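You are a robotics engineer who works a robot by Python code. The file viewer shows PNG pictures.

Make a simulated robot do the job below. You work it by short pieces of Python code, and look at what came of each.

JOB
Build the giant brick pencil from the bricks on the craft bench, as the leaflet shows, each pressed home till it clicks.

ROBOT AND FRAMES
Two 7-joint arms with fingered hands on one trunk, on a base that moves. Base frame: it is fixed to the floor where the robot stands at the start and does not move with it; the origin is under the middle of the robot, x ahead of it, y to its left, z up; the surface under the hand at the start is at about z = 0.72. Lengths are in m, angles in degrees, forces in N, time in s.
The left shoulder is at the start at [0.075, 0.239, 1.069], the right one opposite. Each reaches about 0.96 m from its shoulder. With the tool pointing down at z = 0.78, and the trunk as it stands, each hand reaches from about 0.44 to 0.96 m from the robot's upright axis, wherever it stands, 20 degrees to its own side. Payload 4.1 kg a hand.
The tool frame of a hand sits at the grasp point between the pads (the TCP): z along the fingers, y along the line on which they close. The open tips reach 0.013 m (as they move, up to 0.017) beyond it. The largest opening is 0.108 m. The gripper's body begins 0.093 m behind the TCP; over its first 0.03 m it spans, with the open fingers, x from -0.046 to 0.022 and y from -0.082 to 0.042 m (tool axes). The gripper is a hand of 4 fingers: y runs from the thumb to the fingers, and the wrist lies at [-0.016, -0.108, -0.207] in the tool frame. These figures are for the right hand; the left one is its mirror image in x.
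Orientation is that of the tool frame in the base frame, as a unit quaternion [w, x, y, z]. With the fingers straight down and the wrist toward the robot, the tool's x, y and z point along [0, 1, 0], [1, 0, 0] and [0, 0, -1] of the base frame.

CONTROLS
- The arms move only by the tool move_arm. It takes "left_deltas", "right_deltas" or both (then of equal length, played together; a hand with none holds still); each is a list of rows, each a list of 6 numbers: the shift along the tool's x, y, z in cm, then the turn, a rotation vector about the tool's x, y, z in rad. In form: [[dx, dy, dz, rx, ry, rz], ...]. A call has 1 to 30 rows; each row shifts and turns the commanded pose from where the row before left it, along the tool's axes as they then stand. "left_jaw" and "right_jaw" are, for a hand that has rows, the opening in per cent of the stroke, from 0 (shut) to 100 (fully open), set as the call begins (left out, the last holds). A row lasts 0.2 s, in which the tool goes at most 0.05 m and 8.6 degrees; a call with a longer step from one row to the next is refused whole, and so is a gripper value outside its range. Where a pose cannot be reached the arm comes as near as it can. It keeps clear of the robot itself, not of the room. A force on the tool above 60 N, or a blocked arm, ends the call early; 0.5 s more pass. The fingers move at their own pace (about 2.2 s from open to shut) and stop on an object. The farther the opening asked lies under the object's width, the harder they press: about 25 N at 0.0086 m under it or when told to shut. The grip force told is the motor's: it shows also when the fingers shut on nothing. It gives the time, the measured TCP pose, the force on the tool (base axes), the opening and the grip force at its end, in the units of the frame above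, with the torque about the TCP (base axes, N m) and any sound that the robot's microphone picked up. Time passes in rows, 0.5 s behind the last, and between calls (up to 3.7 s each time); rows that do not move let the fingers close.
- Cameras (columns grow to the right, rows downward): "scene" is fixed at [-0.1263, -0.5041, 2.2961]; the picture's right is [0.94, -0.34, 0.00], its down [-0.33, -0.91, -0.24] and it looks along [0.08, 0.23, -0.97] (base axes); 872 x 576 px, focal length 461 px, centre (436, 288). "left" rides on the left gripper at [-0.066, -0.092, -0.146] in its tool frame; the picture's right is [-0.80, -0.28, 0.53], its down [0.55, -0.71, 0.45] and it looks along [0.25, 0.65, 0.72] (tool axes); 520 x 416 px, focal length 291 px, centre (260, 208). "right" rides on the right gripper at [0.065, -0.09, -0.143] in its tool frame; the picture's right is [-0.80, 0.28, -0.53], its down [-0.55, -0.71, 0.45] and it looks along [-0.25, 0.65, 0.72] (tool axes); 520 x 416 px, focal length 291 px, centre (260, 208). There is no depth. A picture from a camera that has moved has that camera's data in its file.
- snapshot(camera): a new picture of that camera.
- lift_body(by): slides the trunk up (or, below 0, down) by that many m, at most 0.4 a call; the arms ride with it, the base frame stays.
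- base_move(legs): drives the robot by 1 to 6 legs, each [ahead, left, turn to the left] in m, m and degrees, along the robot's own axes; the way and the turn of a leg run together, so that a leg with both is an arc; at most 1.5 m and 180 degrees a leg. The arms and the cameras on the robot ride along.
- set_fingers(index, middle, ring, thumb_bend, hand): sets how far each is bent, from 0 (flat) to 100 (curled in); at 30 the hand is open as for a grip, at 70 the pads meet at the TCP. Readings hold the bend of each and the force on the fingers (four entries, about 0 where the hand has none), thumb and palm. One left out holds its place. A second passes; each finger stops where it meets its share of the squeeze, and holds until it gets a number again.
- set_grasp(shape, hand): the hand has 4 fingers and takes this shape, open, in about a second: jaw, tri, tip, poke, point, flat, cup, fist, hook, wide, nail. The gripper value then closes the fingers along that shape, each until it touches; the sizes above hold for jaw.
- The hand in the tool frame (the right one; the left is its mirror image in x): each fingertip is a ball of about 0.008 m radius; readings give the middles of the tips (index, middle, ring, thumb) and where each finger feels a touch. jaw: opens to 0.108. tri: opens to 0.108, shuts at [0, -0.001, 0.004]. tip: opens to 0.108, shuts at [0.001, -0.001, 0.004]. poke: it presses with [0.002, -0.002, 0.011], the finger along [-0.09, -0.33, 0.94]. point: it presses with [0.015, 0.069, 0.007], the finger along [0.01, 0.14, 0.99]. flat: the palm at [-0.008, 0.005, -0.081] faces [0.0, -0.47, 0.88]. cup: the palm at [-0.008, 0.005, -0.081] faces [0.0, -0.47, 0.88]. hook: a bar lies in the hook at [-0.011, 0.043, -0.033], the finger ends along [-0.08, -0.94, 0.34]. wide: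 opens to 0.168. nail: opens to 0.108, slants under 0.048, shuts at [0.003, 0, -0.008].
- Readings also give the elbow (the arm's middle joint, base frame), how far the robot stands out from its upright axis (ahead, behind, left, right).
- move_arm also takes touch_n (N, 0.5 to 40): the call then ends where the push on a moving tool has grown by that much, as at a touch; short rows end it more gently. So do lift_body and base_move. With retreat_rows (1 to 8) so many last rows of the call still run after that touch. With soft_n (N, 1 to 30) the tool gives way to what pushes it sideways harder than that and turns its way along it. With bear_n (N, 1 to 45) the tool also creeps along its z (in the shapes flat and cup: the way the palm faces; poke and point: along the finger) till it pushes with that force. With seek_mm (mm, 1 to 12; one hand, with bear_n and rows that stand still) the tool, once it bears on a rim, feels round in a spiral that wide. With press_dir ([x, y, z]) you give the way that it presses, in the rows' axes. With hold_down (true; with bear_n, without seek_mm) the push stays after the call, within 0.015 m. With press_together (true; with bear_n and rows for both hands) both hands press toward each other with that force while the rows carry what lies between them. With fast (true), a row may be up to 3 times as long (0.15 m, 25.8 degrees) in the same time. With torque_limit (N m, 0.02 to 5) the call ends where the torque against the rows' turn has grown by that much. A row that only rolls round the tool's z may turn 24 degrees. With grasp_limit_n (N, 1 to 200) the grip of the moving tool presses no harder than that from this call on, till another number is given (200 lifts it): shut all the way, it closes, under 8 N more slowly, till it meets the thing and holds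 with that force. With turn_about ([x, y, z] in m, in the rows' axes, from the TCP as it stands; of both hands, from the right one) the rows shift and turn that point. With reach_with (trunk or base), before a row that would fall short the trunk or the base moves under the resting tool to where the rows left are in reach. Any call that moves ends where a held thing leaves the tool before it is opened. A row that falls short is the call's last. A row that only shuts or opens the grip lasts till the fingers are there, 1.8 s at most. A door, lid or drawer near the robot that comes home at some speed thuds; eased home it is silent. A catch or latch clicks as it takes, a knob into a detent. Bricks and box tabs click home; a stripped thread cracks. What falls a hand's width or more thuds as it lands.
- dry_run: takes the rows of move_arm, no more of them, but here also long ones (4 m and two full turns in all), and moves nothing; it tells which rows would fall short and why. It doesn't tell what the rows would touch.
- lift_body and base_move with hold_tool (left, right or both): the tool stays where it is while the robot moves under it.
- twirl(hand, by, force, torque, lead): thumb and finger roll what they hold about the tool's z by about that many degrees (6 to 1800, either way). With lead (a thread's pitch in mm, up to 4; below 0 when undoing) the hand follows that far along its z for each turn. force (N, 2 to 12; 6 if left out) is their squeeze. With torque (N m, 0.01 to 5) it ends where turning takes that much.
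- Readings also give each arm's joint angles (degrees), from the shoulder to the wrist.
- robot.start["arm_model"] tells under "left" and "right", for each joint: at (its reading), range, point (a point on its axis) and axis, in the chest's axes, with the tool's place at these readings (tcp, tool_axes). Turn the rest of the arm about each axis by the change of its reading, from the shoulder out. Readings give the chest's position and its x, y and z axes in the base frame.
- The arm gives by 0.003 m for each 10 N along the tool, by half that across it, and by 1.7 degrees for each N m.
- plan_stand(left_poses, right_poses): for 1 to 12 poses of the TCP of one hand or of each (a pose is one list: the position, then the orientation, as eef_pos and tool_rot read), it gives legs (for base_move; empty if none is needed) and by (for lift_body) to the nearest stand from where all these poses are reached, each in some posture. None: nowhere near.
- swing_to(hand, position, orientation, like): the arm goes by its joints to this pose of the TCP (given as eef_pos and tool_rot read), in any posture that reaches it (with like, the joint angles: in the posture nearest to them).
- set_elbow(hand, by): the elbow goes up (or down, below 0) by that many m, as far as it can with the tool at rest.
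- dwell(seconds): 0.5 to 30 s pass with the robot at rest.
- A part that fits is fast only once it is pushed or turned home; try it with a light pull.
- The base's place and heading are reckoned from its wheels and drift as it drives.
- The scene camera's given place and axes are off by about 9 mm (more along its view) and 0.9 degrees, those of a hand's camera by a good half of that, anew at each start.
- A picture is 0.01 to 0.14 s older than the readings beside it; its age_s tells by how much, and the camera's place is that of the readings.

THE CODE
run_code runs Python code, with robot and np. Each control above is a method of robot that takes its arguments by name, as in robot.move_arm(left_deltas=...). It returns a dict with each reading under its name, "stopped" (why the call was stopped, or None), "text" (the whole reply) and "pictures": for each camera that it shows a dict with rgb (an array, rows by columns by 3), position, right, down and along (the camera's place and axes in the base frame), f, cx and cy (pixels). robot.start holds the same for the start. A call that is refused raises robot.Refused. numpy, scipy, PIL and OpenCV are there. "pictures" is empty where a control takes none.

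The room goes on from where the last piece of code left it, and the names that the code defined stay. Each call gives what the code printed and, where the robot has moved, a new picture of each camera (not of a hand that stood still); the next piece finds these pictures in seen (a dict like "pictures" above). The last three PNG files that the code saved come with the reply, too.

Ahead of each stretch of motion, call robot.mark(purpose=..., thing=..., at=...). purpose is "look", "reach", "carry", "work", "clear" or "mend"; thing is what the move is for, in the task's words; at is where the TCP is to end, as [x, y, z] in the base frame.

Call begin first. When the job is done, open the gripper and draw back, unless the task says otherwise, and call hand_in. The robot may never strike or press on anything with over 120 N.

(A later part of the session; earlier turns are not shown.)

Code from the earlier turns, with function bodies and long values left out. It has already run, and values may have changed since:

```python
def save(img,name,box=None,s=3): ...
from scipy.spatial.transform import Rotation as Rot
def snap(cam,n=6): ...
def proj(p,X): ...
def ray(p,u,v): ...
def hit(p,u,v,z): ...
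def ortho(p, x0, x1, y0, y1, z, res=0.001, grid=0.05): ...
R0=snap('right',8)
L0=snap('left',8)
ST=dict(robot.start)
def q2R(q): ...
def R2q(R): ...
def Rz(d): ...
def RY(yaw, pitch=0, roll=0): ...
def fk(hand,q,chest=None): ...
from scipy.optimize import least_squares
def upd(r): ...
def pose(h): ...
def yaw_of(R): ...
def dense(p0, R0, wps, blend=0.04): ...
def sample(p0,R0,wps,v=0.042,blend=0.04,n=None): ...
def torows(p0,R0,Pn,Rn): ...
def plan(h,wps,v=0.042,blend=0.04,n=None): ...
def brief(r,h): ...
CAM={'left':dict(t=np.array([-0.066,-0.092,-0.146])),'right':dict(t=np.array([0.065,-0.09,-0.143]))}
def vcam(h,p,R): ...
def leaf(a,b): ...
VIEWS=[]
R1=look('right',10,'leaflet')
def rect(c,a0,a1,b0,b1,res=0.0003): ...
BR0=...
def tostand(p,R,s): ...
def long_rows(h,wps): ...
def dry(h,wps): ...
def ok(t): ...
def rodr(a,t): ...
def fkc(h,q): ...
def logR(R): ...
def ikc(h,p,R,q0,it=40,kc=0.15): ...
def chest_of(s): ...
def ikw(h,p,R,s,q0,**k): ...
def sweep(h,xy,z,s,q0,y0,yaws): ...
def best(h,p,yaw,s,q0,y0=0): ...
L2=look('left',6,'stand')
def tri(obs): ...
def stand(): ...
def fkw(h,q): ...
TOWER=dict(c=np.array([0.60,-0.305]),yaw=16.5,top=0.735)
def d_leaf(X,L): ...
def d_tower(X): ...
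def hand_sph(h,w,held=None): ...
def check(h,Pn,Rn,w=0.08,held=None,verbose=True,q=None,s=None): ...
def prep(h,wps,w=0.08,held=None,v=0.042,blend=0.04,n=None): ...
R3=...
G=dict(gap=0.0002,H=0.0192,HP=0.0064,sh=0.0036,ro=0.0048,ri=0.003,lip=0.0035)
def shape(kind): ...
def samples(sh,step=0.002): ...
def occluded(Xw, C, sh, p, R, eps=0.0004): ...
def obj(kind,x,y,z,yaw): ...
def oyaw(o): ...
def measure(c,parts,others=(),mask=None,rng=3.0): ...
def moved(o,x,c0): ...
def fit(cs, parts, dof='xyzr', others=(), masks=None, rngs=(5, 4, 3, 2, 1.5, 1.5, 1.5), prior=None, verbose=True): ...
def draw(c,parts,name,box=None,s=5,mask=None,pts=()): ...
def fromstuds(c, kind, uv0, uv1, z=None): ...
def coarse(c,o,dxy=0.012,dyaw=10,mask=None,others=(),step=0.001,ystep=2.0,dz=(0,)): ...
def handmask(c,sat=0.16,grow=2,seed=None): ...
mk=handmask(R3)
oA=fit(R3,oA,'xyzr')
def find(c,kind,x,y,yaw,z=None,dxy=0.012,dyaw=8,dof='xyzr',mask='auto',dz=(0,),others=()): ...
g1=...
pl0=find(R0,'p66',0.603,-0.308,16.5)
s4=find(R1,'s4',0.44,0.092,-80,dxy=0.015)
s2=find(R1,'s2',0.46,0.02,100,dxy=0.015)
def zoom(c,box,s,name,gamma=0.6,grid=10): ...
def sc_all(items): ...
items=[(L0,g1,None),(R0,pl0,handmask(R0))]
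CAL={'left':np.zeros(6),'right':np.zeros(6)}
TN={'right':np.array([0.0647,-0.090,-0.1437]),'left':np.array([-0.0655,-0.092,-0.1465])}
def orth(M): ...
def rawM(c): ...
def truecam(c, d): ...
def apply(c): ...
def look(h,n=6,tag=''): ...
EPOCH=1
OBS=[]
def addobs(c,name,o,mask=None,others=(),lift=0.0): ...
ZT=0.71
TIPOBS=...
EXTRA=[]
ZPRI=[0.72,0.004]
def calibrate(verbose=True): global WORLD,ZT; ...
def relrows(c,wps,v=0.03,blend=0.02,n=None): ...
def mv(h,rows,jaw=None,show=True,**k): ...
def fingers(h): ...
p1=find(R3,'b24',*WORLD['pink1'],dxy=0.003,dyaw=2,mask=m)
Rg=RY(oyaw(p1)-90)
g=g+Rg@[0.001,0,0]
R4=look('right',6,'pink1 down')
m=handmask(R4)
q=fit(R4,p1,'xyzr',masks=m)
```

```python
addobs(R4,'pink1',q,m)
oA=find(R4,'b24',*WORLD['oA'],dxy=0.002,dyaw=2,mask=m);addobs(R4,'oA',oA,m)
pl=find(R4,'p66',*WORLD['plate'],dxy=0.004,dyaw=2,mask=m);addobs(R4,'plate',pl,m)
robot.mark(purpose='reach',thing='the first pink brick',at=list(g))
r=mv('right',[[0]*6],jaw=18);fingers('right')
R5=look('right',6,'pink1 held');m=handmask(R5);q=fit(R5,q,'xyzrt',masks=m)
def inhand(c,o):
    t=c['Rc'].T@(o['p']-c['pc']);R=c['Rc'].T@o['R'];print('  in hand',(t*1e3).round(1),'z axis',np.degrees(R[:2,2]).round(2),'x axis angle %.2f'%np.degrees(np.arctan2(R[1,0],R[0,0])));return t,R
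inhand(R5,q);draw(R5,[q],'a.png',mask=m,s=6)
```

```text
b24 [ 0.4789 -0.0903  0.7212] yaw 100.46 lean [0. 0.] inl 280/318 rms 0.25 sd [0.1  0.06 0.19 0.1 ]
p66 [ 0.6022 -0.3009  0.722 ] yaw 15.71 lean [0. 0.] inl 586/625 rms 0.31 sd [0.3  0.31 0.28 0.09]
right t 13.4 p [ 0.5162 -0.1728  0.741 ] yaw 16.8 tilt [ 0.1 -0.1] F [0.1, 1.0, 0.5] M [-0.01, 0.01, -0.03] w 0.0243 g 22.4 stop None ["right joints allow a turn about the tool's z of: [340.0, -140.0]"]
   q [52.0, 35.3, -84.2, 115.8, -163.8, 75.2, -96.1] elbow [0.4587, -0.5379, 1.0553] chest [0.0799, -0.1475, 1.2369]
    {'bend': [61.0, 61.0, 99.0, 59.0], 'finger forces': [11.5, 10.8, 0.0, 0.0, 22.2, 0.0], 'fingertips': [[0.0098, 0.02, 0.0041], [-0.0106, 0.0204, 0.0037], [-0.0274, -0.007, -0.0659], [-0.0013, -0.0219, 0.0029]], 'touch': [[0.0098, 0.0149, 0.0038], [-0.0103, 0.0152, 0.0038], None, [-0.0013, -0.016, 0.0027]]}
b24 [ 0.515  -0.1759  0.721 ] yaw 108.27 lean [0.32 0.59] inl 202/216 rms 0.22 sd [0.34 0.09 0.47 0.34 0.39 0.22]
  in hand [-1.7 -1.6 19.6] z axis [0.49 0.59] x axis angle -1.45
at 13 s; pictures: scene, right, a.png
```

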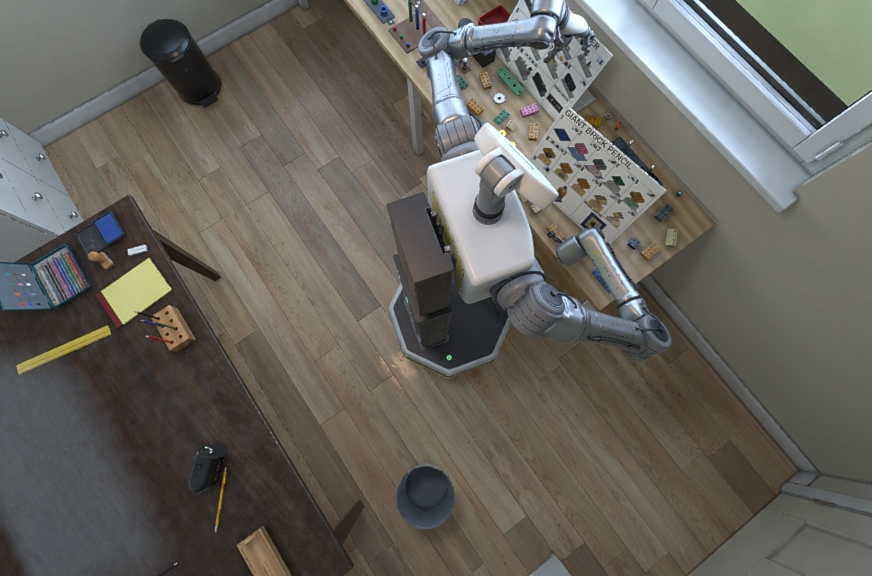

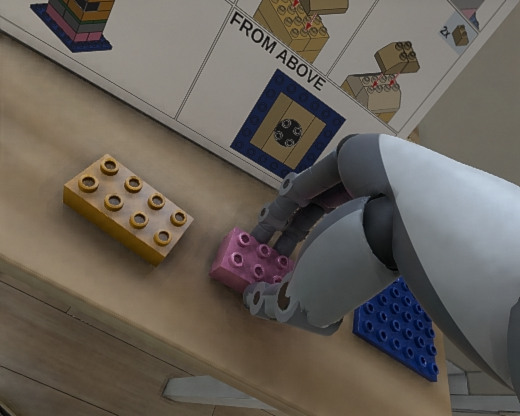

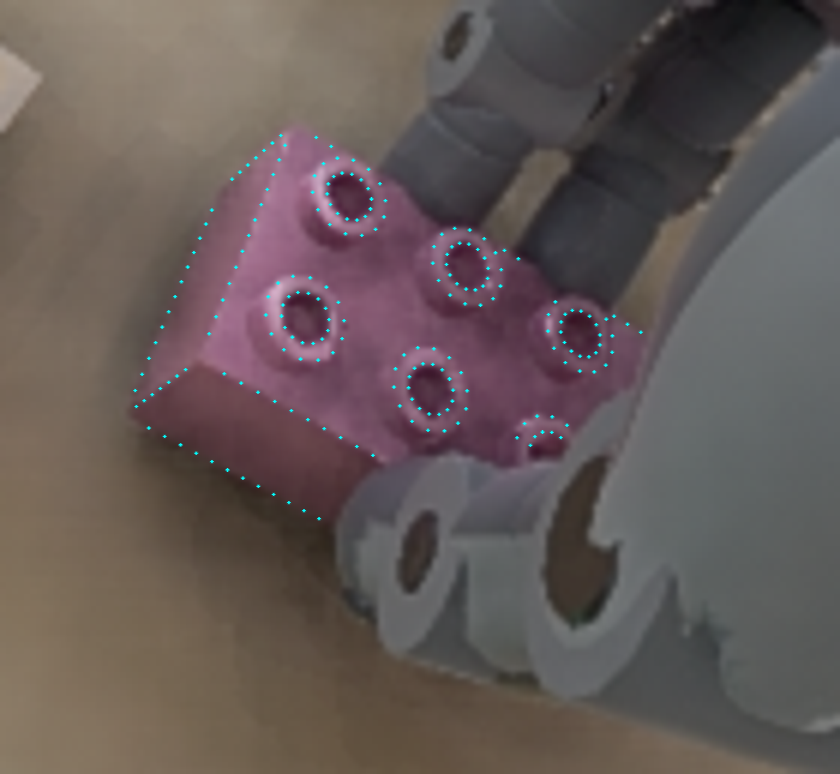

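```python
EXTRA.append(('right',np.stack([R5['right'],R5['down'],R5['along']],1).T@(q['p']+q['R']@[0,0,0.015]-R5['position']),1,-0.0005,0.0007))
calibrate()
q=find(R5,'b24',0.5155,-0.1755,108.2,dxy=0.002,dyaw=0,dof='xyzrt');HT,HR=inhand(R5,q)
PL=obj('p66',*WORLD['plate'][:2],ZT,WORLD['plate'][2]);TOWER.update(c=PL['p'][:2].copy(),yaw=oyaw(PL),top=ZT+0.011)
def slot(kind,u,v,z,yaw,base=None):
    base=PL if base is None else base
    return dict(kind=kind,p=base['p']+base['R']@[u,v,z],R=base['R']@Rz(yaw))
def tcp_for(o,HT,HR,level=False):
    R=o['R']@HR.T
    if level:R=RY(yaw_of(R))
    return o['p']-R@HT,R
S=slot('b24',-0.016,0,G['HP'],90);p,R=tcp_for(S,HT,HR,True);hov=p+[0,0,0.014];print(p,yaw_of(R))
p0=R5['pc'];wps=[(p0+[0,0,0.035],R5['Rc']),(np.array([0.545,-0.27,0.785]),R),(hov+[0,0,0.018],R),(hov,R)]
Pn,Rn=sample(p0,R5['Rc'],wps,0.03,0.02);check('right',Pn,Rn,0.03,(0.032,0.016));rows=torows(p0,R5['Rc'],Pn,Rn);t=robot.dry_run(right_deltas=rows)['text'];print(t[:200])
if ok(t):
    robot.mark(purpose='carry',thing='the first pink brick',at=list(p))
    r=mv('right',rows);fingers('right')
    c=look('right',8,'pink1 hover');m=handmask(c)
    held=dict(kind='b24',p=c['pc']+c['Rc']@HT,R=c['Rc']@HR);held=fit(c,held,'xyzrt',masks=m,rngs=(3,2,1.5,1.5));inhand(c,held)
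    pl=fit(c,PL,'xyzr',others=[held],masks=m,rngs=(4,3,2,1.5,1.5));draw(c,[held,pl],'a.png',mask=m,s=6)
```

```text
left [ 4.52  0.54  3.18 -0.21  0.36  0.23] +- [1.81 1.55 2.44 0.28 0.32 0.28] tool [-2.5  0.4  4.9]
right [ -2.59  -3.92 -17.18  -0.37  -0.33   0.54] +- [1.21 1.56 1.47 0.22 0.14 0.19] tool [  8.5  -9.1 -12.7]
ZT 0.7208 +- 0.0018 tipoff [0.1 0.3 0.2] drift [[1.39, 1.09, 0.03], [-0.0, -0.0, -0.0]] chi 44 103
{'green1': (0.4757, 0.4195, 25.8), 'oA': (0.4801, -0.0898, 100.5), 'oB': (0.7708, -0.2674, 19.7), 'oC': (0.5641, 0.3147, 62.9), 'oG': (0.794, 0.2819, -42.8), 'pink1': (0.5173, -0.1749, 106.9), 'pink2': (0.5845, 0.4058, 1.8), 'plate': (0.604, -0.3011, 15.7), 's2a': (0.4525, 0.0219, 105.8), 's4a': (0.43, 0.0917, -79.5)}
b24 [ 0.5159 -0.1758  0.7205] yaw 108.26 lean [0.45 0.6 ] inl 202/216 rms 0.22 sd [0.34 0.09 0.47 0.34 0.39 0.22]
  in hand [-1.9 -0.8 20. ] z axis [0.46 0.71] x axis angle -1.44
[ 0.58884886 -0.30335476  0.74724501] 14.259859361391067
right rows 9 margin (1, 0) q [  56.   54.  -86.  114. -156.   57. -100.] {'hand-pencil': (0.054, 0), 'hand-tower': (0.012, 8)}
every row is in reach
right fingertips at the last pose, as now bent (base frame): [[0.607, -0.288, 0.757], [0.612, -0.307, 0.757], [0.59, -0.33, 0.827], [0.569, -0.309, 0.759]]
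right t 15.7 p [ 0.5893 -0.3024  0.7609] yaw 14.1 tilt [0.3 0. ] F [-0.1, 0.1, -1.0] M [-0.02, -0.04, 0.01] w 0.0256 g 18.6 stop None ["right joints allow a turn about the tool's z of: [350.0, -110.0]"]
   q [54.5, 54.1, -82.7, 113.3, -155.1, 57.2, -102.6] elbow [0.4319, -0.6376, 1.1265] chest [0.0786, -0.1475, 1.2367]
    {'bend': [61.0, 61.0, 100.0, 59.0], 'finger forces': [8.4, 8.4, 0.0, 0.0, 16.7, 0.1], 'fingertips': [[0.009, 0.0194, 0.0043], [-0.0106, 0.0204, 0.0037], [-0.027, -0.0051, -0.0712], [-0.0007, -0.0226, 0.0031]], 'touch': [[0.0085, 0.014, 0.004], [-0.0106, 0.0147, 0.0036], None, [-0.0003, -0.0174, 0.0024]]}
b24 [ 0.5876 -0.3047  0.7426] yaw 105.20 lean [0.69 0.77] inl 193/206 rms 0.24 sd [0.31 0.11 0.46 0.36 0.39 0.25]
  in hand [-1.8 -1.6 18.9] z axis [0.69 0.63] x axis angle -1.02
p66 [ 0.6036 -0.3002  0.7212] yaw 15.71 lean [0. 0.] inl 502/561 rms 0.23 sd [0.09 0.04 0.16 0.05]
at 16 s; pictures: scene, right, a.png
```

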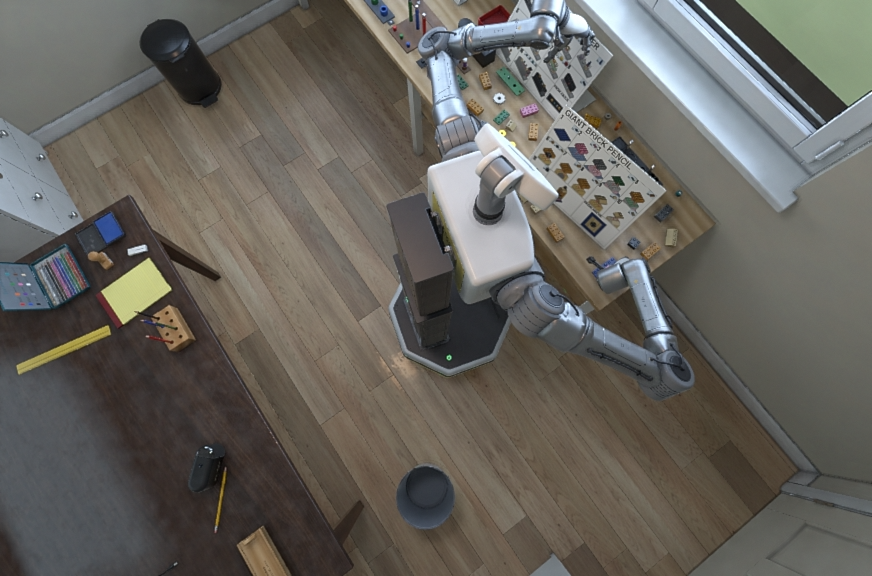

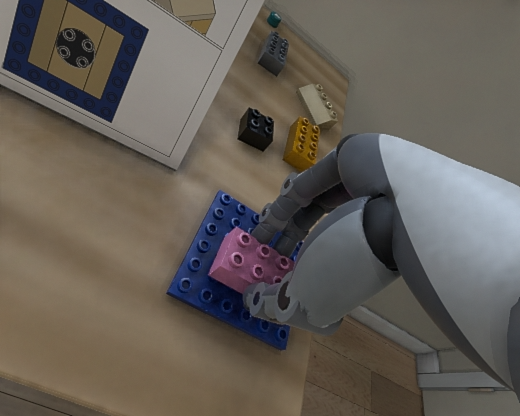

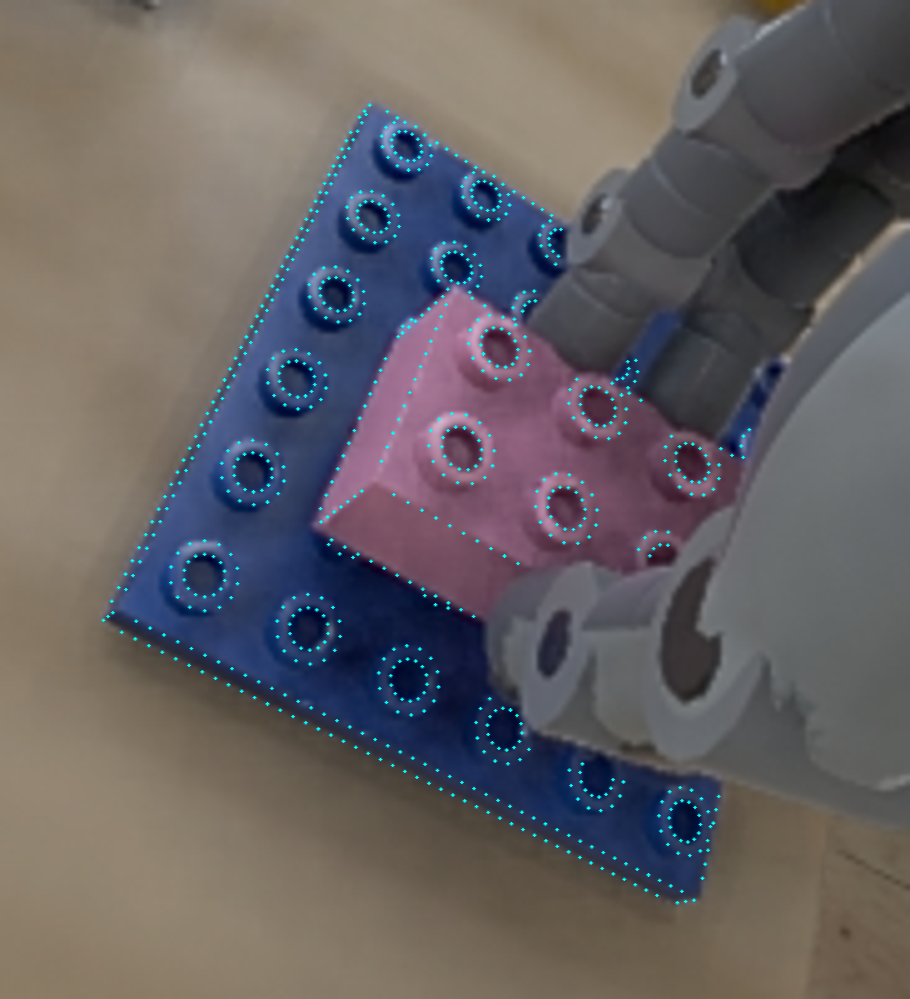

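```python
addobs(c,'plate',pl,m,others=[held]);R6=c
for nm,kind,x,y,yaw in (('blk','b22',0.727,-0.22,25),('oB','b24',0.7708,-0.2674,19.7),('gray2','b24',0.88,-0.152,21),('s4b','s4',0.865,-0.245,-120)):
    o=find(c,kind,x,y,yaw,mask=None,dof='xyr');WORLD[nm]=(o['p'][0],o['p'][1],oyaw(o));BR0[nm]=WORLD[nm]
def insert_rows(c,held,S,depth=0.003,step=0.0015,fixlean=0.5,h0=0.007):
    # move so that the held brick goes onto slot S; the last part is straight down
    dR=S['R']@held['R'].T;rv=logR(dR);rv[:2]*=fixlean;dR=Rot.from_rotvec(rv).as_matrix()
    R=dR@c['Rc'];p=S['p']-dR@(held['p']-c['pc']);hh=held['p'][2]-S['p'][2]
    print('  correction mm',((S['p']-held['p'])*1e3).round(1),'deg',np.degrees(rv).round(2))
    zs=[h0+(hh-h0)*0.55,h0+(hh-h0)*0.2]+list(np.arange(h0,-depth-1e-9,-step));Pn=[p+[0,0,z] for z in zs]
    return torows(c['pc'],c['Rc'],Pn,[R]*len(Pn)),p
S=slot('b24',-0.016,0,G['HP'],90,pl);rows,pf=insert_rows(c,held,S);print(pf)
robot.mark(purpose='carry',thing='the first pink brick',at=list(pf))
r=mv('right',rows,jaw=0,touch_n=4);fingers('right')
def recheck(h,held,base,c0,tag='',others=(),name='a.png',dofb='xyzr'):
    c=look(h,8,tag);m=handmask(c);dR=c['Rc']@c0['Rc'].T
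    hd=dict(kind=held['kind'],p=c['pc']+dR@(held['p']-c0['pc']),R=dR@held['R']);bs=[base] if isinstance(base,dict) else list(base)
    hd=fit(c,hd,'xyzrt',masks=m,others=bs,rngs=(4,3,2,1.5,1.5));inhand(c,hd);bs=fit(c,bs,dofb,others=[hd],masks=m,rngs=(4,3,2,1.5,1.5))
    print('  rel to base mm',(bs[0]['R'].T@(hd['p']-bs[0]['p'])*1e3).round(1),'yaw %.2f'%(oyaw(hd)-oyaw(bs[0])),'pc',c['pc'].round(4))
    if name:draw(c,[hd]+bs,name,mask=m,s=6)
    return c,hd,(bs[0] if isinstance(base,dict) else bs)
c,held,pl=recheck('right',held,pl,c)
```

```text
b22 [ 0.7281 -0.2213  0.7208] yaw 28.46 lean [0. 0.] inl 147/185 rms 0.30 sd [0.15 0.1  0.47]
b24 [ 0.7705 -0.2675  0.7208] yaw 19.06 lean [0. 0.] inl 261/322 rms 0.31 sd [0.14 0.08 0.24]
b24 [ 0.8797 -0.1534  0.7208] yaw 23.32 lean [0. 0.] inl 285/319 rms 0.28 sd [0.2  0.11 0.24]
s4 [ 0.8625 -0.247   0.7208] yaw -124.01 lean [0. 0.] inl 170/219 rms 0.26 sd [0.24 0.12 0.45]
  correction mm [  0.6   0.2 -15. ] deg [ 0.39 -0.34  0.51]
[ 0.58922471 -0.30254424  0.7465302 ]
right t 17.7 p [ 0.59   -0.3026  0.7501] yaw 14.5 tilt [-0.2  0.1] F [0.2, 0.3, 0.4] M [-0.01, 0.01, 0.05] w 0.025 g 24.6 stop stopped in row 8 (right hand): the force on the tool changed by as much as was asked; the commanded pose now lies on the row's line, as far along as the tool got ["right joints allow a turn about the tool's z of: [350.0, -110.0]", "stopped in row 8 (right hand): the force on the tool changed by as much as was asked; the commanded pose now lies on the row's line, as far along as the tool got"]
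   q [53.4, 53.6, -82.9, 112.2, -157.0, 56.0, -102.4] elbow [0.4285, -0.6369, 1.1227] chest [0.0787, -0.1476, 1.2366]
    {'bend': [61.0, 61.0, 100.0, 58.0], 'finger forces': [11.7, 11.1, 0.1, 0.1, 22.8, 0.0], 'fingertips': [[0.0108, 0.0196, 0.0038], [-0.0087, 0.0205, 0.004], [-0.027, -0.0051, -0.0712], [-0.0019, -0.0217, 0.0018]], 'touch': [[0.0093, 0.0139, 0.0042], [-0.0091, 0.0147, 0.0035], None, [-0.0013, -0.018, 0.0028]]}
b24 [ 0.589  -0.3053  0.7308] yaw 106.53 lean [0.68 0.24] inl 196/208 rms 0.22 sd [0.3  0.09 0.43 0.33 0.37 0.23]
  in hand [-1.5 -1.5 19.3] z axis [0.27 0.97] x axis angle -1.91
p66 [ 0.6045 -0.3008  0.7207] yaw 16.41 lean [0. 0.] inl 461/503 rms 0.23 sd [0.09 0.04 0.17 0.05]
  rel to base mm [-16.1   0.1  10.1] yaw 90.12 pc [ 0.59   -0.3035  0.7501]
at 18 s; pictures: scene, right, a.png
```

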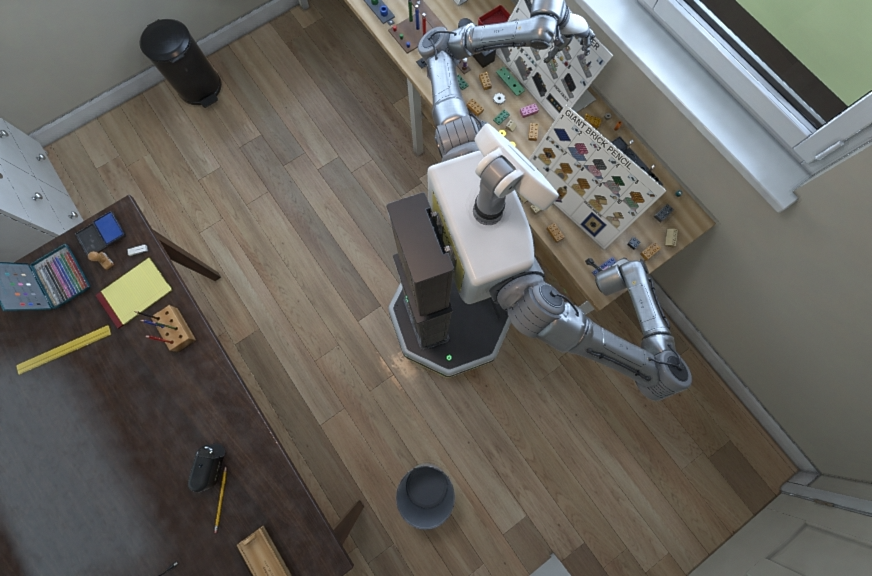

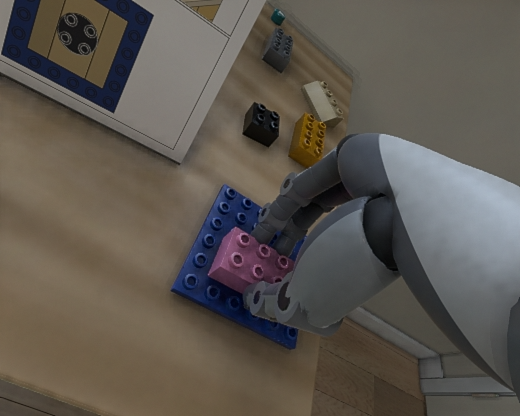

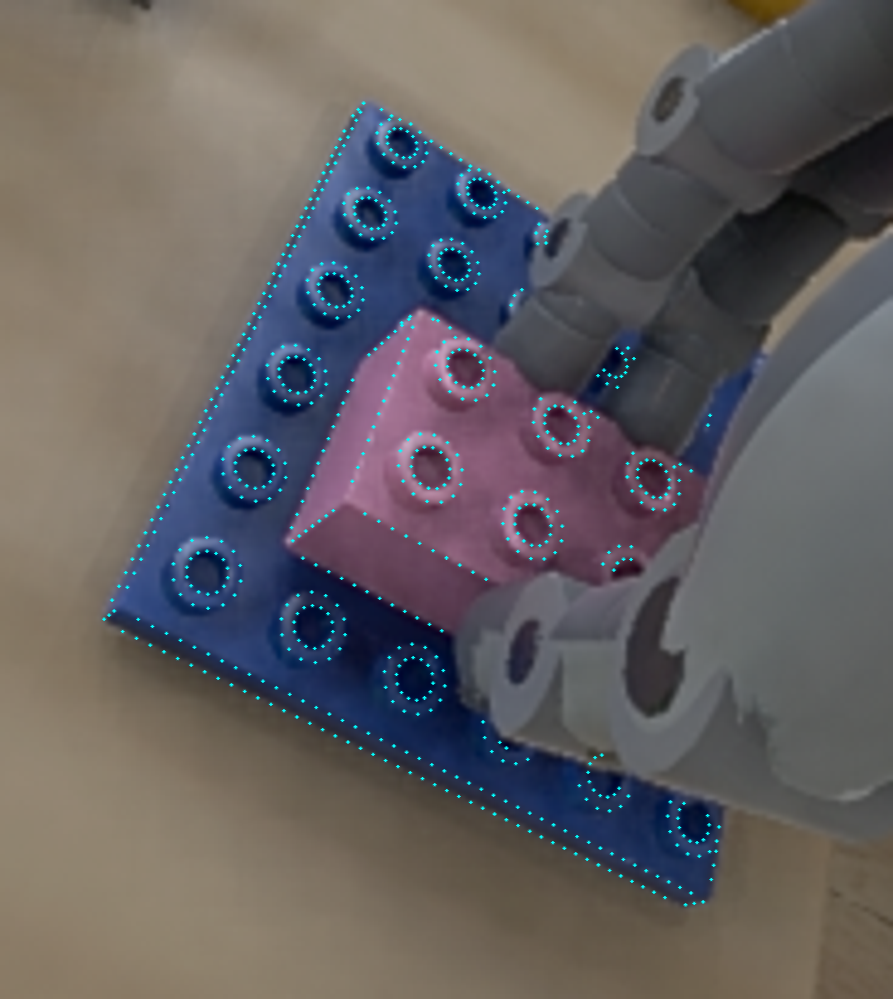

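```python
robot.mark(purpose='work',thing='the first pink brick',at=list(pf))
r=mv('right',[[0]*6]*5,bear_n=22);fingers('right')
c,held,pl=recheck('right',held,pl,c)
```

```text
right t 19.2 p [ 0.5907 -0.3017  0.7462] yaw 14.5 tilt [-0.3  0.1] F [-2.8, -2.9, 19.4] M [-0.07, 0.06, 0.05] w 0.0265 g 24.7 stop None ["right joints allow a turn about the tool's z of: [350.0, -110.0]"]
   q [53.0, 53.1, -83.0, 111.3, -157.5, 55.3, -102.4] elbow [0.4283, -0.6326, 1.1167] chest [0.0761, -0.1478, 1.2363]
    {'bend': [62.0, 62.0, 100.0, 57.0], 'finger forces': [11.5, 11.8, 0.0, 0.0, 26.4, 0.1], 'fingertips': [[0.0092, 0.0188, 0.0041], [-0.0092, 0.0189, 0.0031], [-0.027, -0.0051, -0.0712], [-0.0019, -0.0217, 0.0018]], 'touch': [[0.0088, 0.0135, 0.0037], [-0.0091, 0.0149, 0.0026], None, [-0.0016, -0.0171, 0.0023]]}
b24 [ 0.5901 -0.3054  0.7292] yaw 106.33 lean [-0.3   1.87] inl 195/204 rms 0.23 sd [0.29 0.09 0.42 0.31 0.38 0.23]
  in hand [-2.2 -2.3 17. ] z axis [2.12 0.66] x axis angle -1.62
p66 [ 0.6019 -0.3004  0.7253] yaw 16.40 lean [0. 0.] inl 228/311 rms 0.25 sd [0.11 0.05 0.22 0.07]
  rel to base mm [-12.7  -1.5   3.9] yaw 89.93 pc [ 0.5917 -0.3028  0.7463]
at 19 s; pictures: scene, right, a.png
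```

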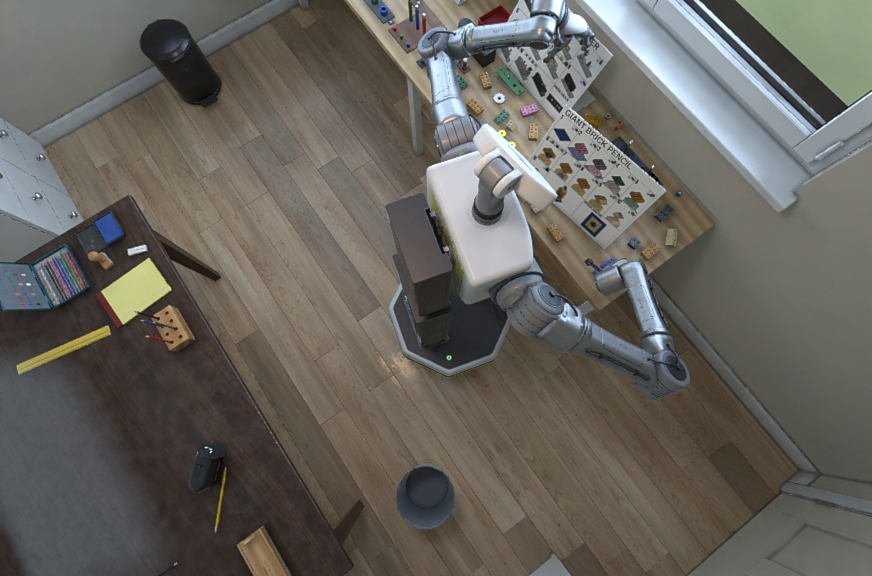

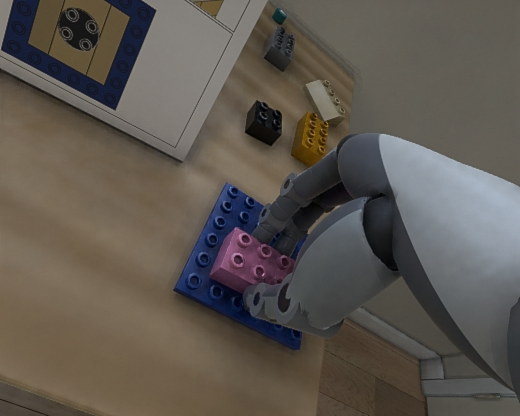

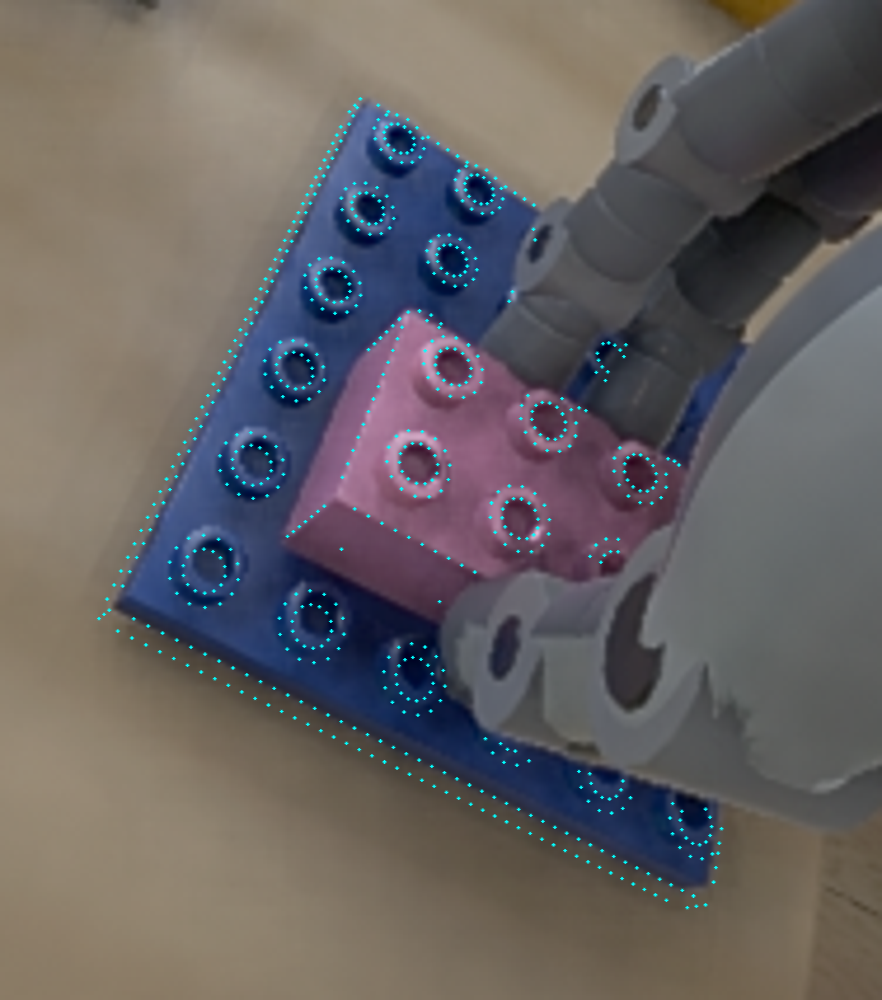

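```python
def recheck(h,held,base,c0,tag='',name='a.png',dofb='xyzr',c=None,dxy=0.004):
    if c is None:c=look(h,8,tag)
    m=MASK(c);dR=c['Rc']@c0['Rc'].T
    hd=dict(kind=held['kind'],p=c['pc']+dR@(held['p']-c0['pc']),R=dR@held['R']);bs=[base] if isinstance(base,dict) else list(base)
    hd=coarse(c,hd,0.003,2,m,step=0.0005,ystep=1);hd=fit(c,hd,'xyzrt',masks=m,rngs=(2,2,1.5,1.5,1.5));inhand(c,hd)
    bs=coarse(c,bs,dxy,2,m,[hd],step=0.0005,ystep=1);bs=fit(c,bs,dofb,others=[hd],masks=m,rngs=(2,1.5,1.5,1.5))
    print('  rel to base mm',(bs[0]['R'].T@(hd['p']-bs[0]['p'])*1e3).round(1),'yaw %.2f'%(oyaw(hd)-oyaw(bs[0])),'pc',c['pc'].round(4))
    if name:draw(c,[hd]+bs,name,mask=m,s=6)
    return c,hd,(bs[0] if isinstance(base,dict) else bs)
MASK=handmask
c,held,pl=recheck('right',held,obj('p66',0.605,-0.3008,ZT,16.4),c,c=c)
zoom(c,(195,215,305,330),9,'b.png',grid=0)
print(r['text'])
```

```text
b24 [ 0.5901 -0.3054  0.7292] yaw 106.33 lean [-0.3   1.87] inl 194/204 rms 0.23 sd [0.29 0.09 0.42 0.31 0.38 0.23]
  in hand [-2.2 -2.3 17. ] z axis [2.11 0.66] x axis angle -1.62
p66 [ 0.606  -0.3009  0.7209] yaw 16.44 lean [0. 0.] inl 427/472 rms 0.23 sd [0.1  0.05 0.17 0.05]
  rel to base mm [-16.5   0.2   8.3] yaw 89.89 pc [ 0.5917 -0.3028  0.7463]
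time_s: 19.2
left_eef_pos: [0.584, 0.3125, 1.1242]
left_tool_rot: [0.0, 0.707, 0.708, -0.001]
left_ft_force: [0.0, 0.1, 0.5]
left_mean force: [-0.1, -0.07, 0.05]
left_moment: [0.01, -0.01, -0.02]
left_gripper_width: 0.1078
left_grip_force: 0.0
left_shape: jaw
left_bend: [30.0, 30.0, 30.0, 30.0]
left_finger forces: [0.0, 0.0, 0.0, 0.1, 0.0, 0.0]
left_fingertips: [[-0.0092, 0.0607, 0.0045], [0.01, 0.0625, 0.004], [0.0277, 0.0623, -0.0001], [0.0074, -0.0614, 0.0022]]
left_joint angles: [12.6, 70.4, 15.1, 131.5, 67.9, -94.7, 37.2]
left_elbow: [0.2272, 0.4499, 1.1277]
right_eef_pos: [0.5907, -0.3017, 0.7462]
right_tool_rot: [0.001, 0.612, 0.791, 0.003]
right_ft_force: [-2.8, -2.9, 19.4]
right_mean force: [-1.51, -2.4, 15.28]
right_moment: [-0.07, 0.06, 0.05]
right_gripper_width: 0.0265
right_grip_force: 24.7
right_shape: tri
right_bend: [62.0, 62.0, 100.0, 57.0]
right_finger forces: [11.5, 11.8, 0.0, 0.0, 26.4, 0.1]
right_fingertips: [[0.0092, 0.0188, 0.0041], [-0.0092, 0.0189, 0.0031], [-0.027, -0.0051, -0.0712], [-0.0019, -0.0217, 0.0018]]
right_touch: [[0.0088, 0.0135, 0.0037], [-0.0091, 0.0149, 0.0026], -, [-0.0016, -0.0171, 0.0023]]
right_joint angles: [53.0, 53.1, -83.0, 111.3, -157.5, 55.3, -102.4]
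right_elbow: [0.4283, -0.6326, 1.1167]
right joints allow a turn about the tool's z of: [350.0, -110.0]
trunk travel left (down, up): [-0.743, 0.197]
robot x, y, heading: [0.0748, -0.1489, 0.0]
stands out: [0.591, 0.289, 0.683, 0.556]
chest position: [0.0761, -0.1478, 1.2363]
chest axes: [[1.0, 0.0004, -0.0013], [-0.0004, 1.0, -0.0011], [0.0013, 0.0011, 1.0]]
at 19 s; pictures: a.png, b.png
```

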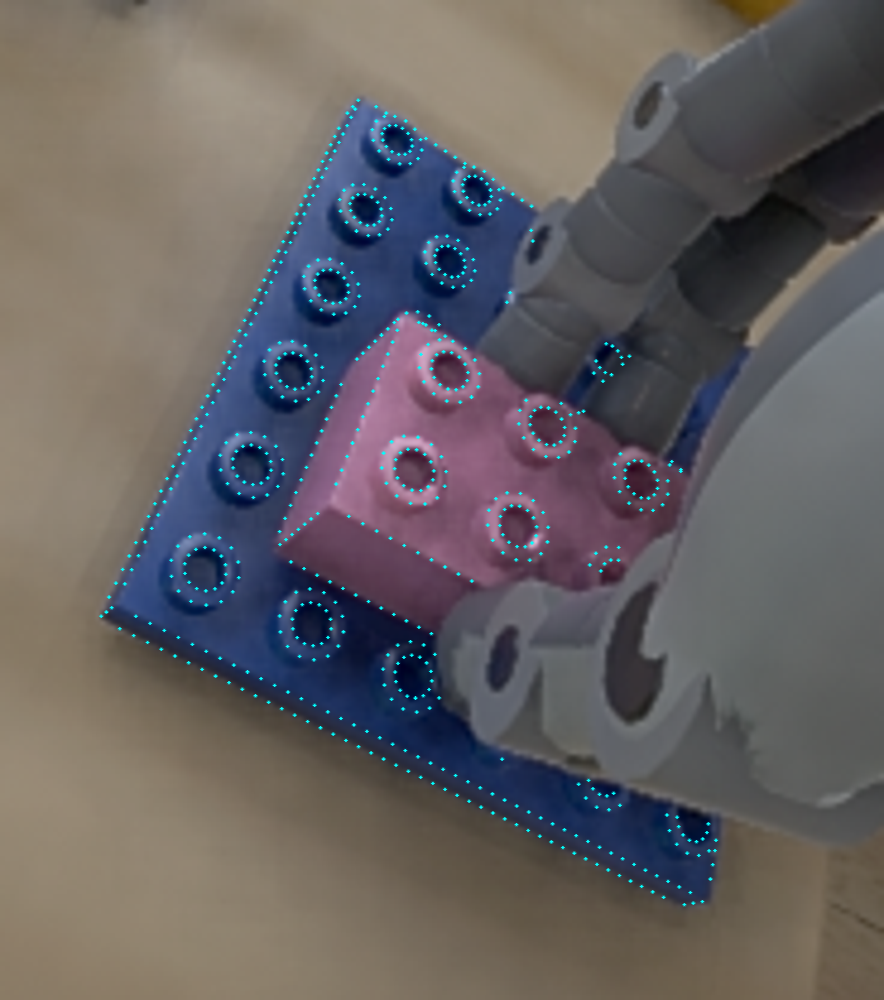

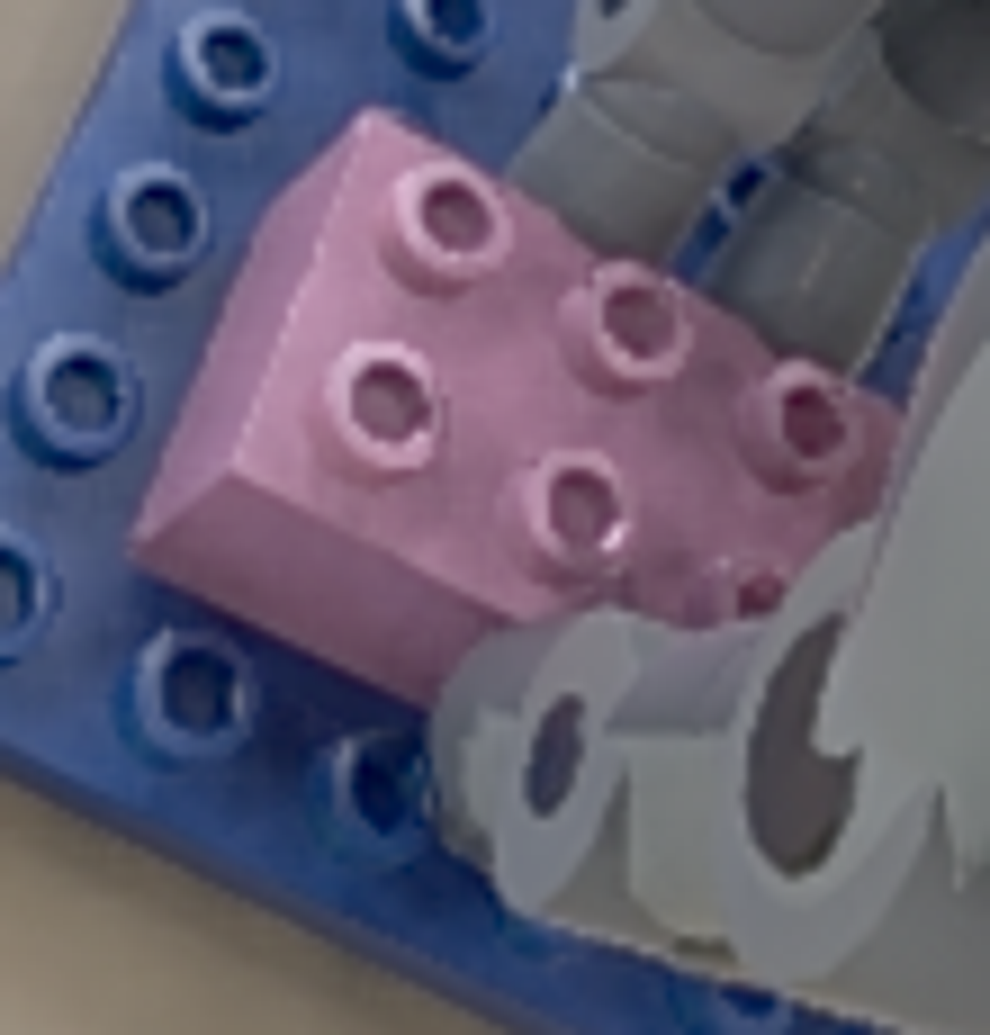

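```python
r=mv('right',[[0]*6]*5,bear_n=32);fingers('right')
c,held,pl=recheck('right',held,pl,c)
```

```text
right t 20.7 p [ 0.5928 -0.3025  0.7423] yaw 14.5 tilt [-0.3  0.1] F [-2.4, -3.6, 33.4] M [-0.05, 0.23, 0.02] w 0.0265 g 25.4 stop None ["right joints allow a turn about the tool's z of: [350.0, -110.0]", 'heard: click']
   q [52.9, 52.8, -83.1, 110.4, -157.5, 54.8, -102.6] elbow [0.4245, -0.6305, 1.1157] chest [0.0752, -0.1473, 1.2354]
    {'bend': [63.0, 63.0, 100.0, 57.0], 'finger forces': [12.3, 12.7, 0.0, 0.1, 37.4, 0.0], 'fingertips': [[0.0087, 0.0181, 0.0039], [-0.0092, 0.0185, 0.0021], [-0.027, -0.0051, -0.0712], [-0.0011, -0.0234, 0.0016]], 'touch': [[0.0091, 0.0139, 0.0038], [-0.009, 0.0136, 0.0024], None, [0.0004, -0.02, 0.0047]]}
b24 [ 0.5882 -0.304   0.7281] yaw 106.62 lean [0.11 0.19] inl 203/209 rms 0.20 sd [0.28 0.09 0.39 0.3  0.36 0.22]
  in hand [-2.1 -2.5 15.4] z axis [0.38 0.63] x axis angle -1.90
p66 [ 0.6037 -0.2995  0.7212] yaw 16.35 lean [0. 0.] inl 420/459 rms 0.23 sd [0.1  0.05 0.17 0.05]
  rel to base mm [-16.1   0.1   6.9] yaw 90.27 pc [ 0.59   -0.3014  0.7436]
at 21 s; pictures: scene, right, a.png
```

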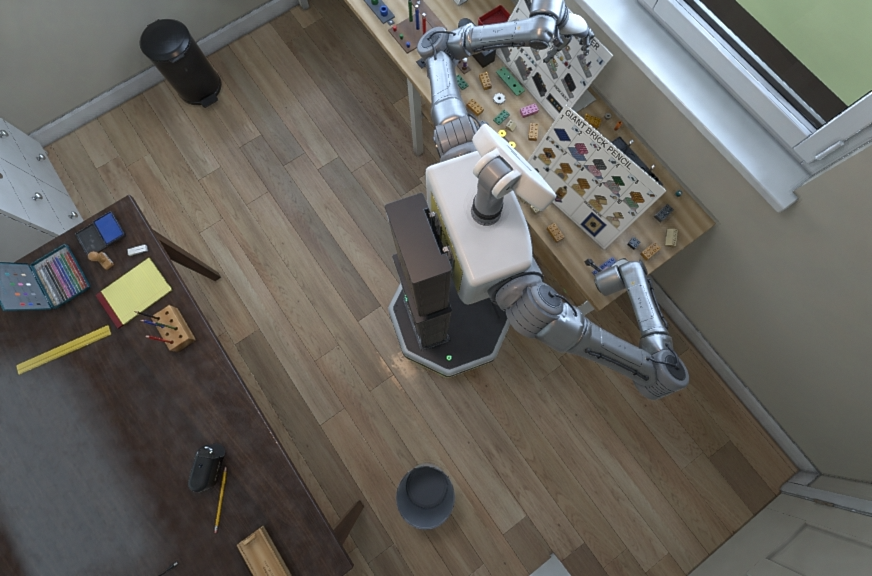

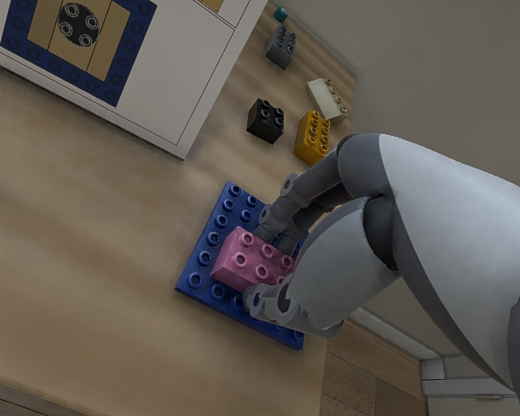

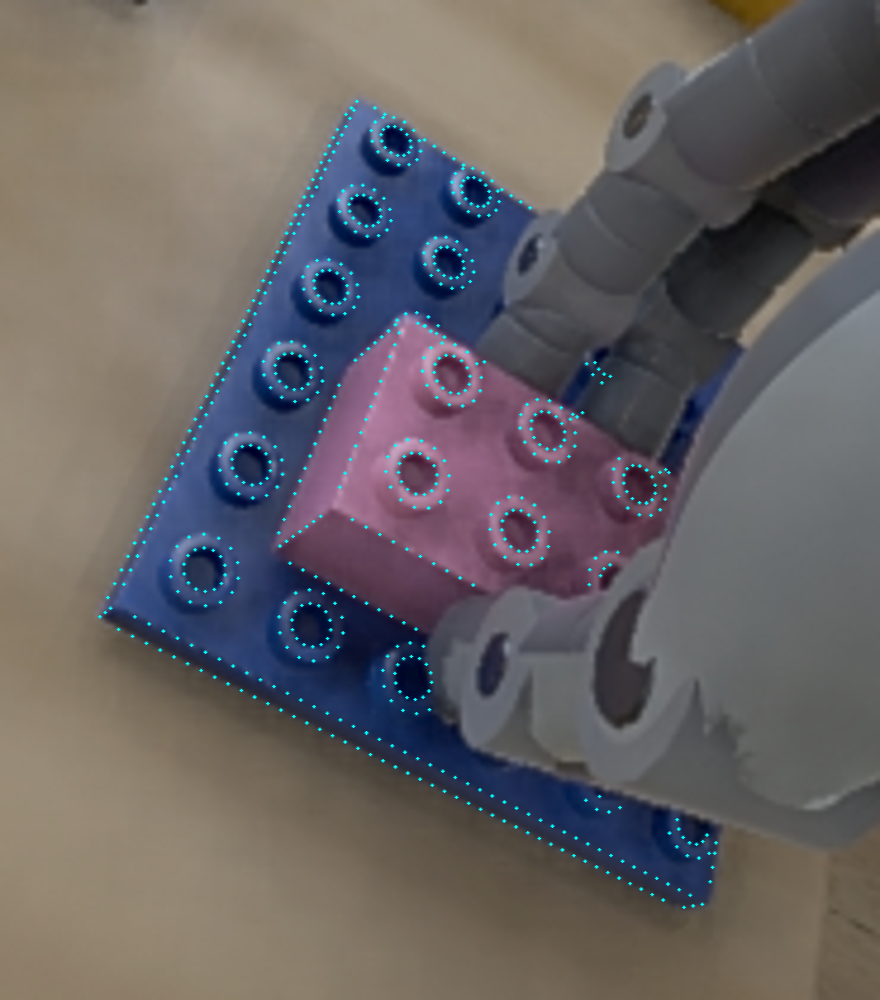

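```python
print(robot.dry_run(right_deltas=[[0]*6])['text'])
p_,R_=pose('right');print(np.array(ST['right_fingertips'])@R_.T+p_)
r=upd(robot.dwell(seconds=0.5));brief(r,'right');fingers('right')
```

```text
every row is in reach
right fingertips at the last pose, as now bent (base frame): [[0.606, -0.289, 0.725], [0.611, -0.306, 0.727], [0.592, -0.33, 0.8], [0.569, -0.309, 0.727]]
[[ 0.60815594 -0.28952063  0.73852629]
 [ 0.61302811 -0.30675307  0.74029124]
 [ 0.59426878 -0.33016615  0.81341172]
 [ 0.57043456 -0.30943416  0.74055807]]
right t 21.2 p [ 0.5928 -0.3024  0.7423] yaw 14.5 tilt [-0.3  0.1] F [-3.1, -3.9, 33.4] M [-0.08, 0.25, 0.02] w 0.0265 g 24.8 stop None []
   q [52.9, 52.8, -83.1, 110.4, -157.4, 54.8, -102.6] elbow [0.4245, -0.6305, 1.1157] chest [0.0752, -0.1473, 1.2353]
    {'bend': [63.0, 63.0, 100.0, 57.0], 'finger forces': [12.4, 12.7, 0.0, 0.0, 37.1, 0.0], 'fingertips': [[0.0087, 0.0181, 0.0039], [-0.0092, 0.0185, 0.0021], [-0.027, -0.0051, -0.0712], [-0.0011, -0.0234, 0.0016]], 'touch': [[0.009, 0.0139, 0.0036], [-0.0083, 0.014, 0.0021], None, [-0.0002, -0.0198, 0.0043]]}
at 21 s; pictures: scene
```

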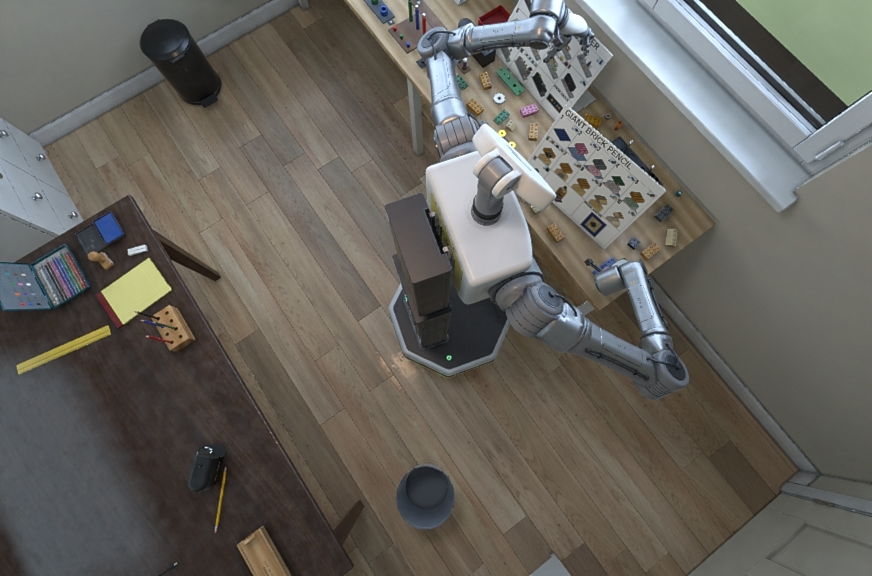

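```python
def cmd_offset(h):
    d=robot.dry_run(**{h+'_deltas':[[0]*6]});k=[k for k in d if 'fingertips' in k][0];p,R=pose(h)
    return (np.array(d[k])-(np.array(ST[h+'_fingertips'])@R.T+p)).mean(0)
def unload(h,extra=0.0005):
    dz=-cmd_offset(h)[2]+extra;print('unload',round(dz,4));return mv(h,[[0,0,-dz*100*f,0,0,0] for f in (0.55,0.45)])
def both(wl,wr,jl=None,jr=None,v=0.042,wL=0.08,wR=0.08,heldL=None,heldR=None,waitL=0,waitR=0,go=True,blend=0.04):
    out={}
    for h,wps,w,hd,wait in (('left',wl,wL,heldL,waitL),('right',wr,wR,heldR,waitR)):
        if wps is None:continue
        p0,R0_=pose(h);Pn,Rn=sample(p0,R0_,wps,v,blend);check(h,Pn,Rn,w,hd);out[h]=[[0.]*6]*wait+torows(p0,R0_,Pn,Rn)
    n=max(len(x) for x in out.values());a={h+'_deltas':x+[[0.]*6]*(n-len(x)) for h,x in out.items()}
    t=robot.dry_run(**{k:x[:30] for k,x in a.items()})['text'];print('rows',n,'dry:',t.split('\n')[0][:400])
    if jl is not None:a['left_jaw']=jl
    if jr is not None:a['right_jaw']=jr
    return a,(ok(t) and n<=30)
def run(a):
    r=upd(robot.move_arm(**a))
    for h in ('left','right'):
        if h+'_deltas' in a:brief(r,h)
    return r
PL=obj('p66',0.6045,-0.3003,ZT,16.4);BUILT=[('b24',-0.016,0,G['HP'],90)]
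robot.mark(purpose='clear',thing='the first pink brick',at=[0.56,-0.53,0.85])
r=unload('right')
r=upd(robot.set_grasp(shape='tri',hand='left'))
TOWER['top']=ZT+0.03
p_,R_=pose('right');hp=np.array([0.575,0.408,0.80])
a,good=both([((0.56,0.41,0.98),RY(2)),(hp,RY(2))],[(p_+[0,0,0.06],R_),((0.56,-0.53,0.85),RY(16.5))],jl=74,jr=50,waitR=2,wR=0.054)
```

```text
unload 0.0139
right t 22.1 p [ 0.5908 -0.3014  0.7445] yaw 14.5 tilt [-0.3  0.1] F [0.0, 0.2, 2.7] M [-0.01, -0.03, -0.01] w 0.0249 g 25.0 stop None ["right joints allow a turn about the tool's z of: [350.0, -110.0]"]
   q [52.8, 53.2, -82.9, 111.6, -157.8, 55.5, -102.3] elbow [0.4232, -0.6339, 1.1181] chest [0.0785, -0.1471, 1.2353]
left rows 11 margin (13, 0) q [-10.  55.  -2. 108.  43. -54.  18.] {'hand-sharp': (0.048, 10)}
right rows 9 margin (8, 0) q [  53.   91.  -85.  115. -130.   25. -133.] {'hand-tower': (-0.003, 0)}
rows 11 dry: every row is in reach
at 23 s; pictures: scene
```

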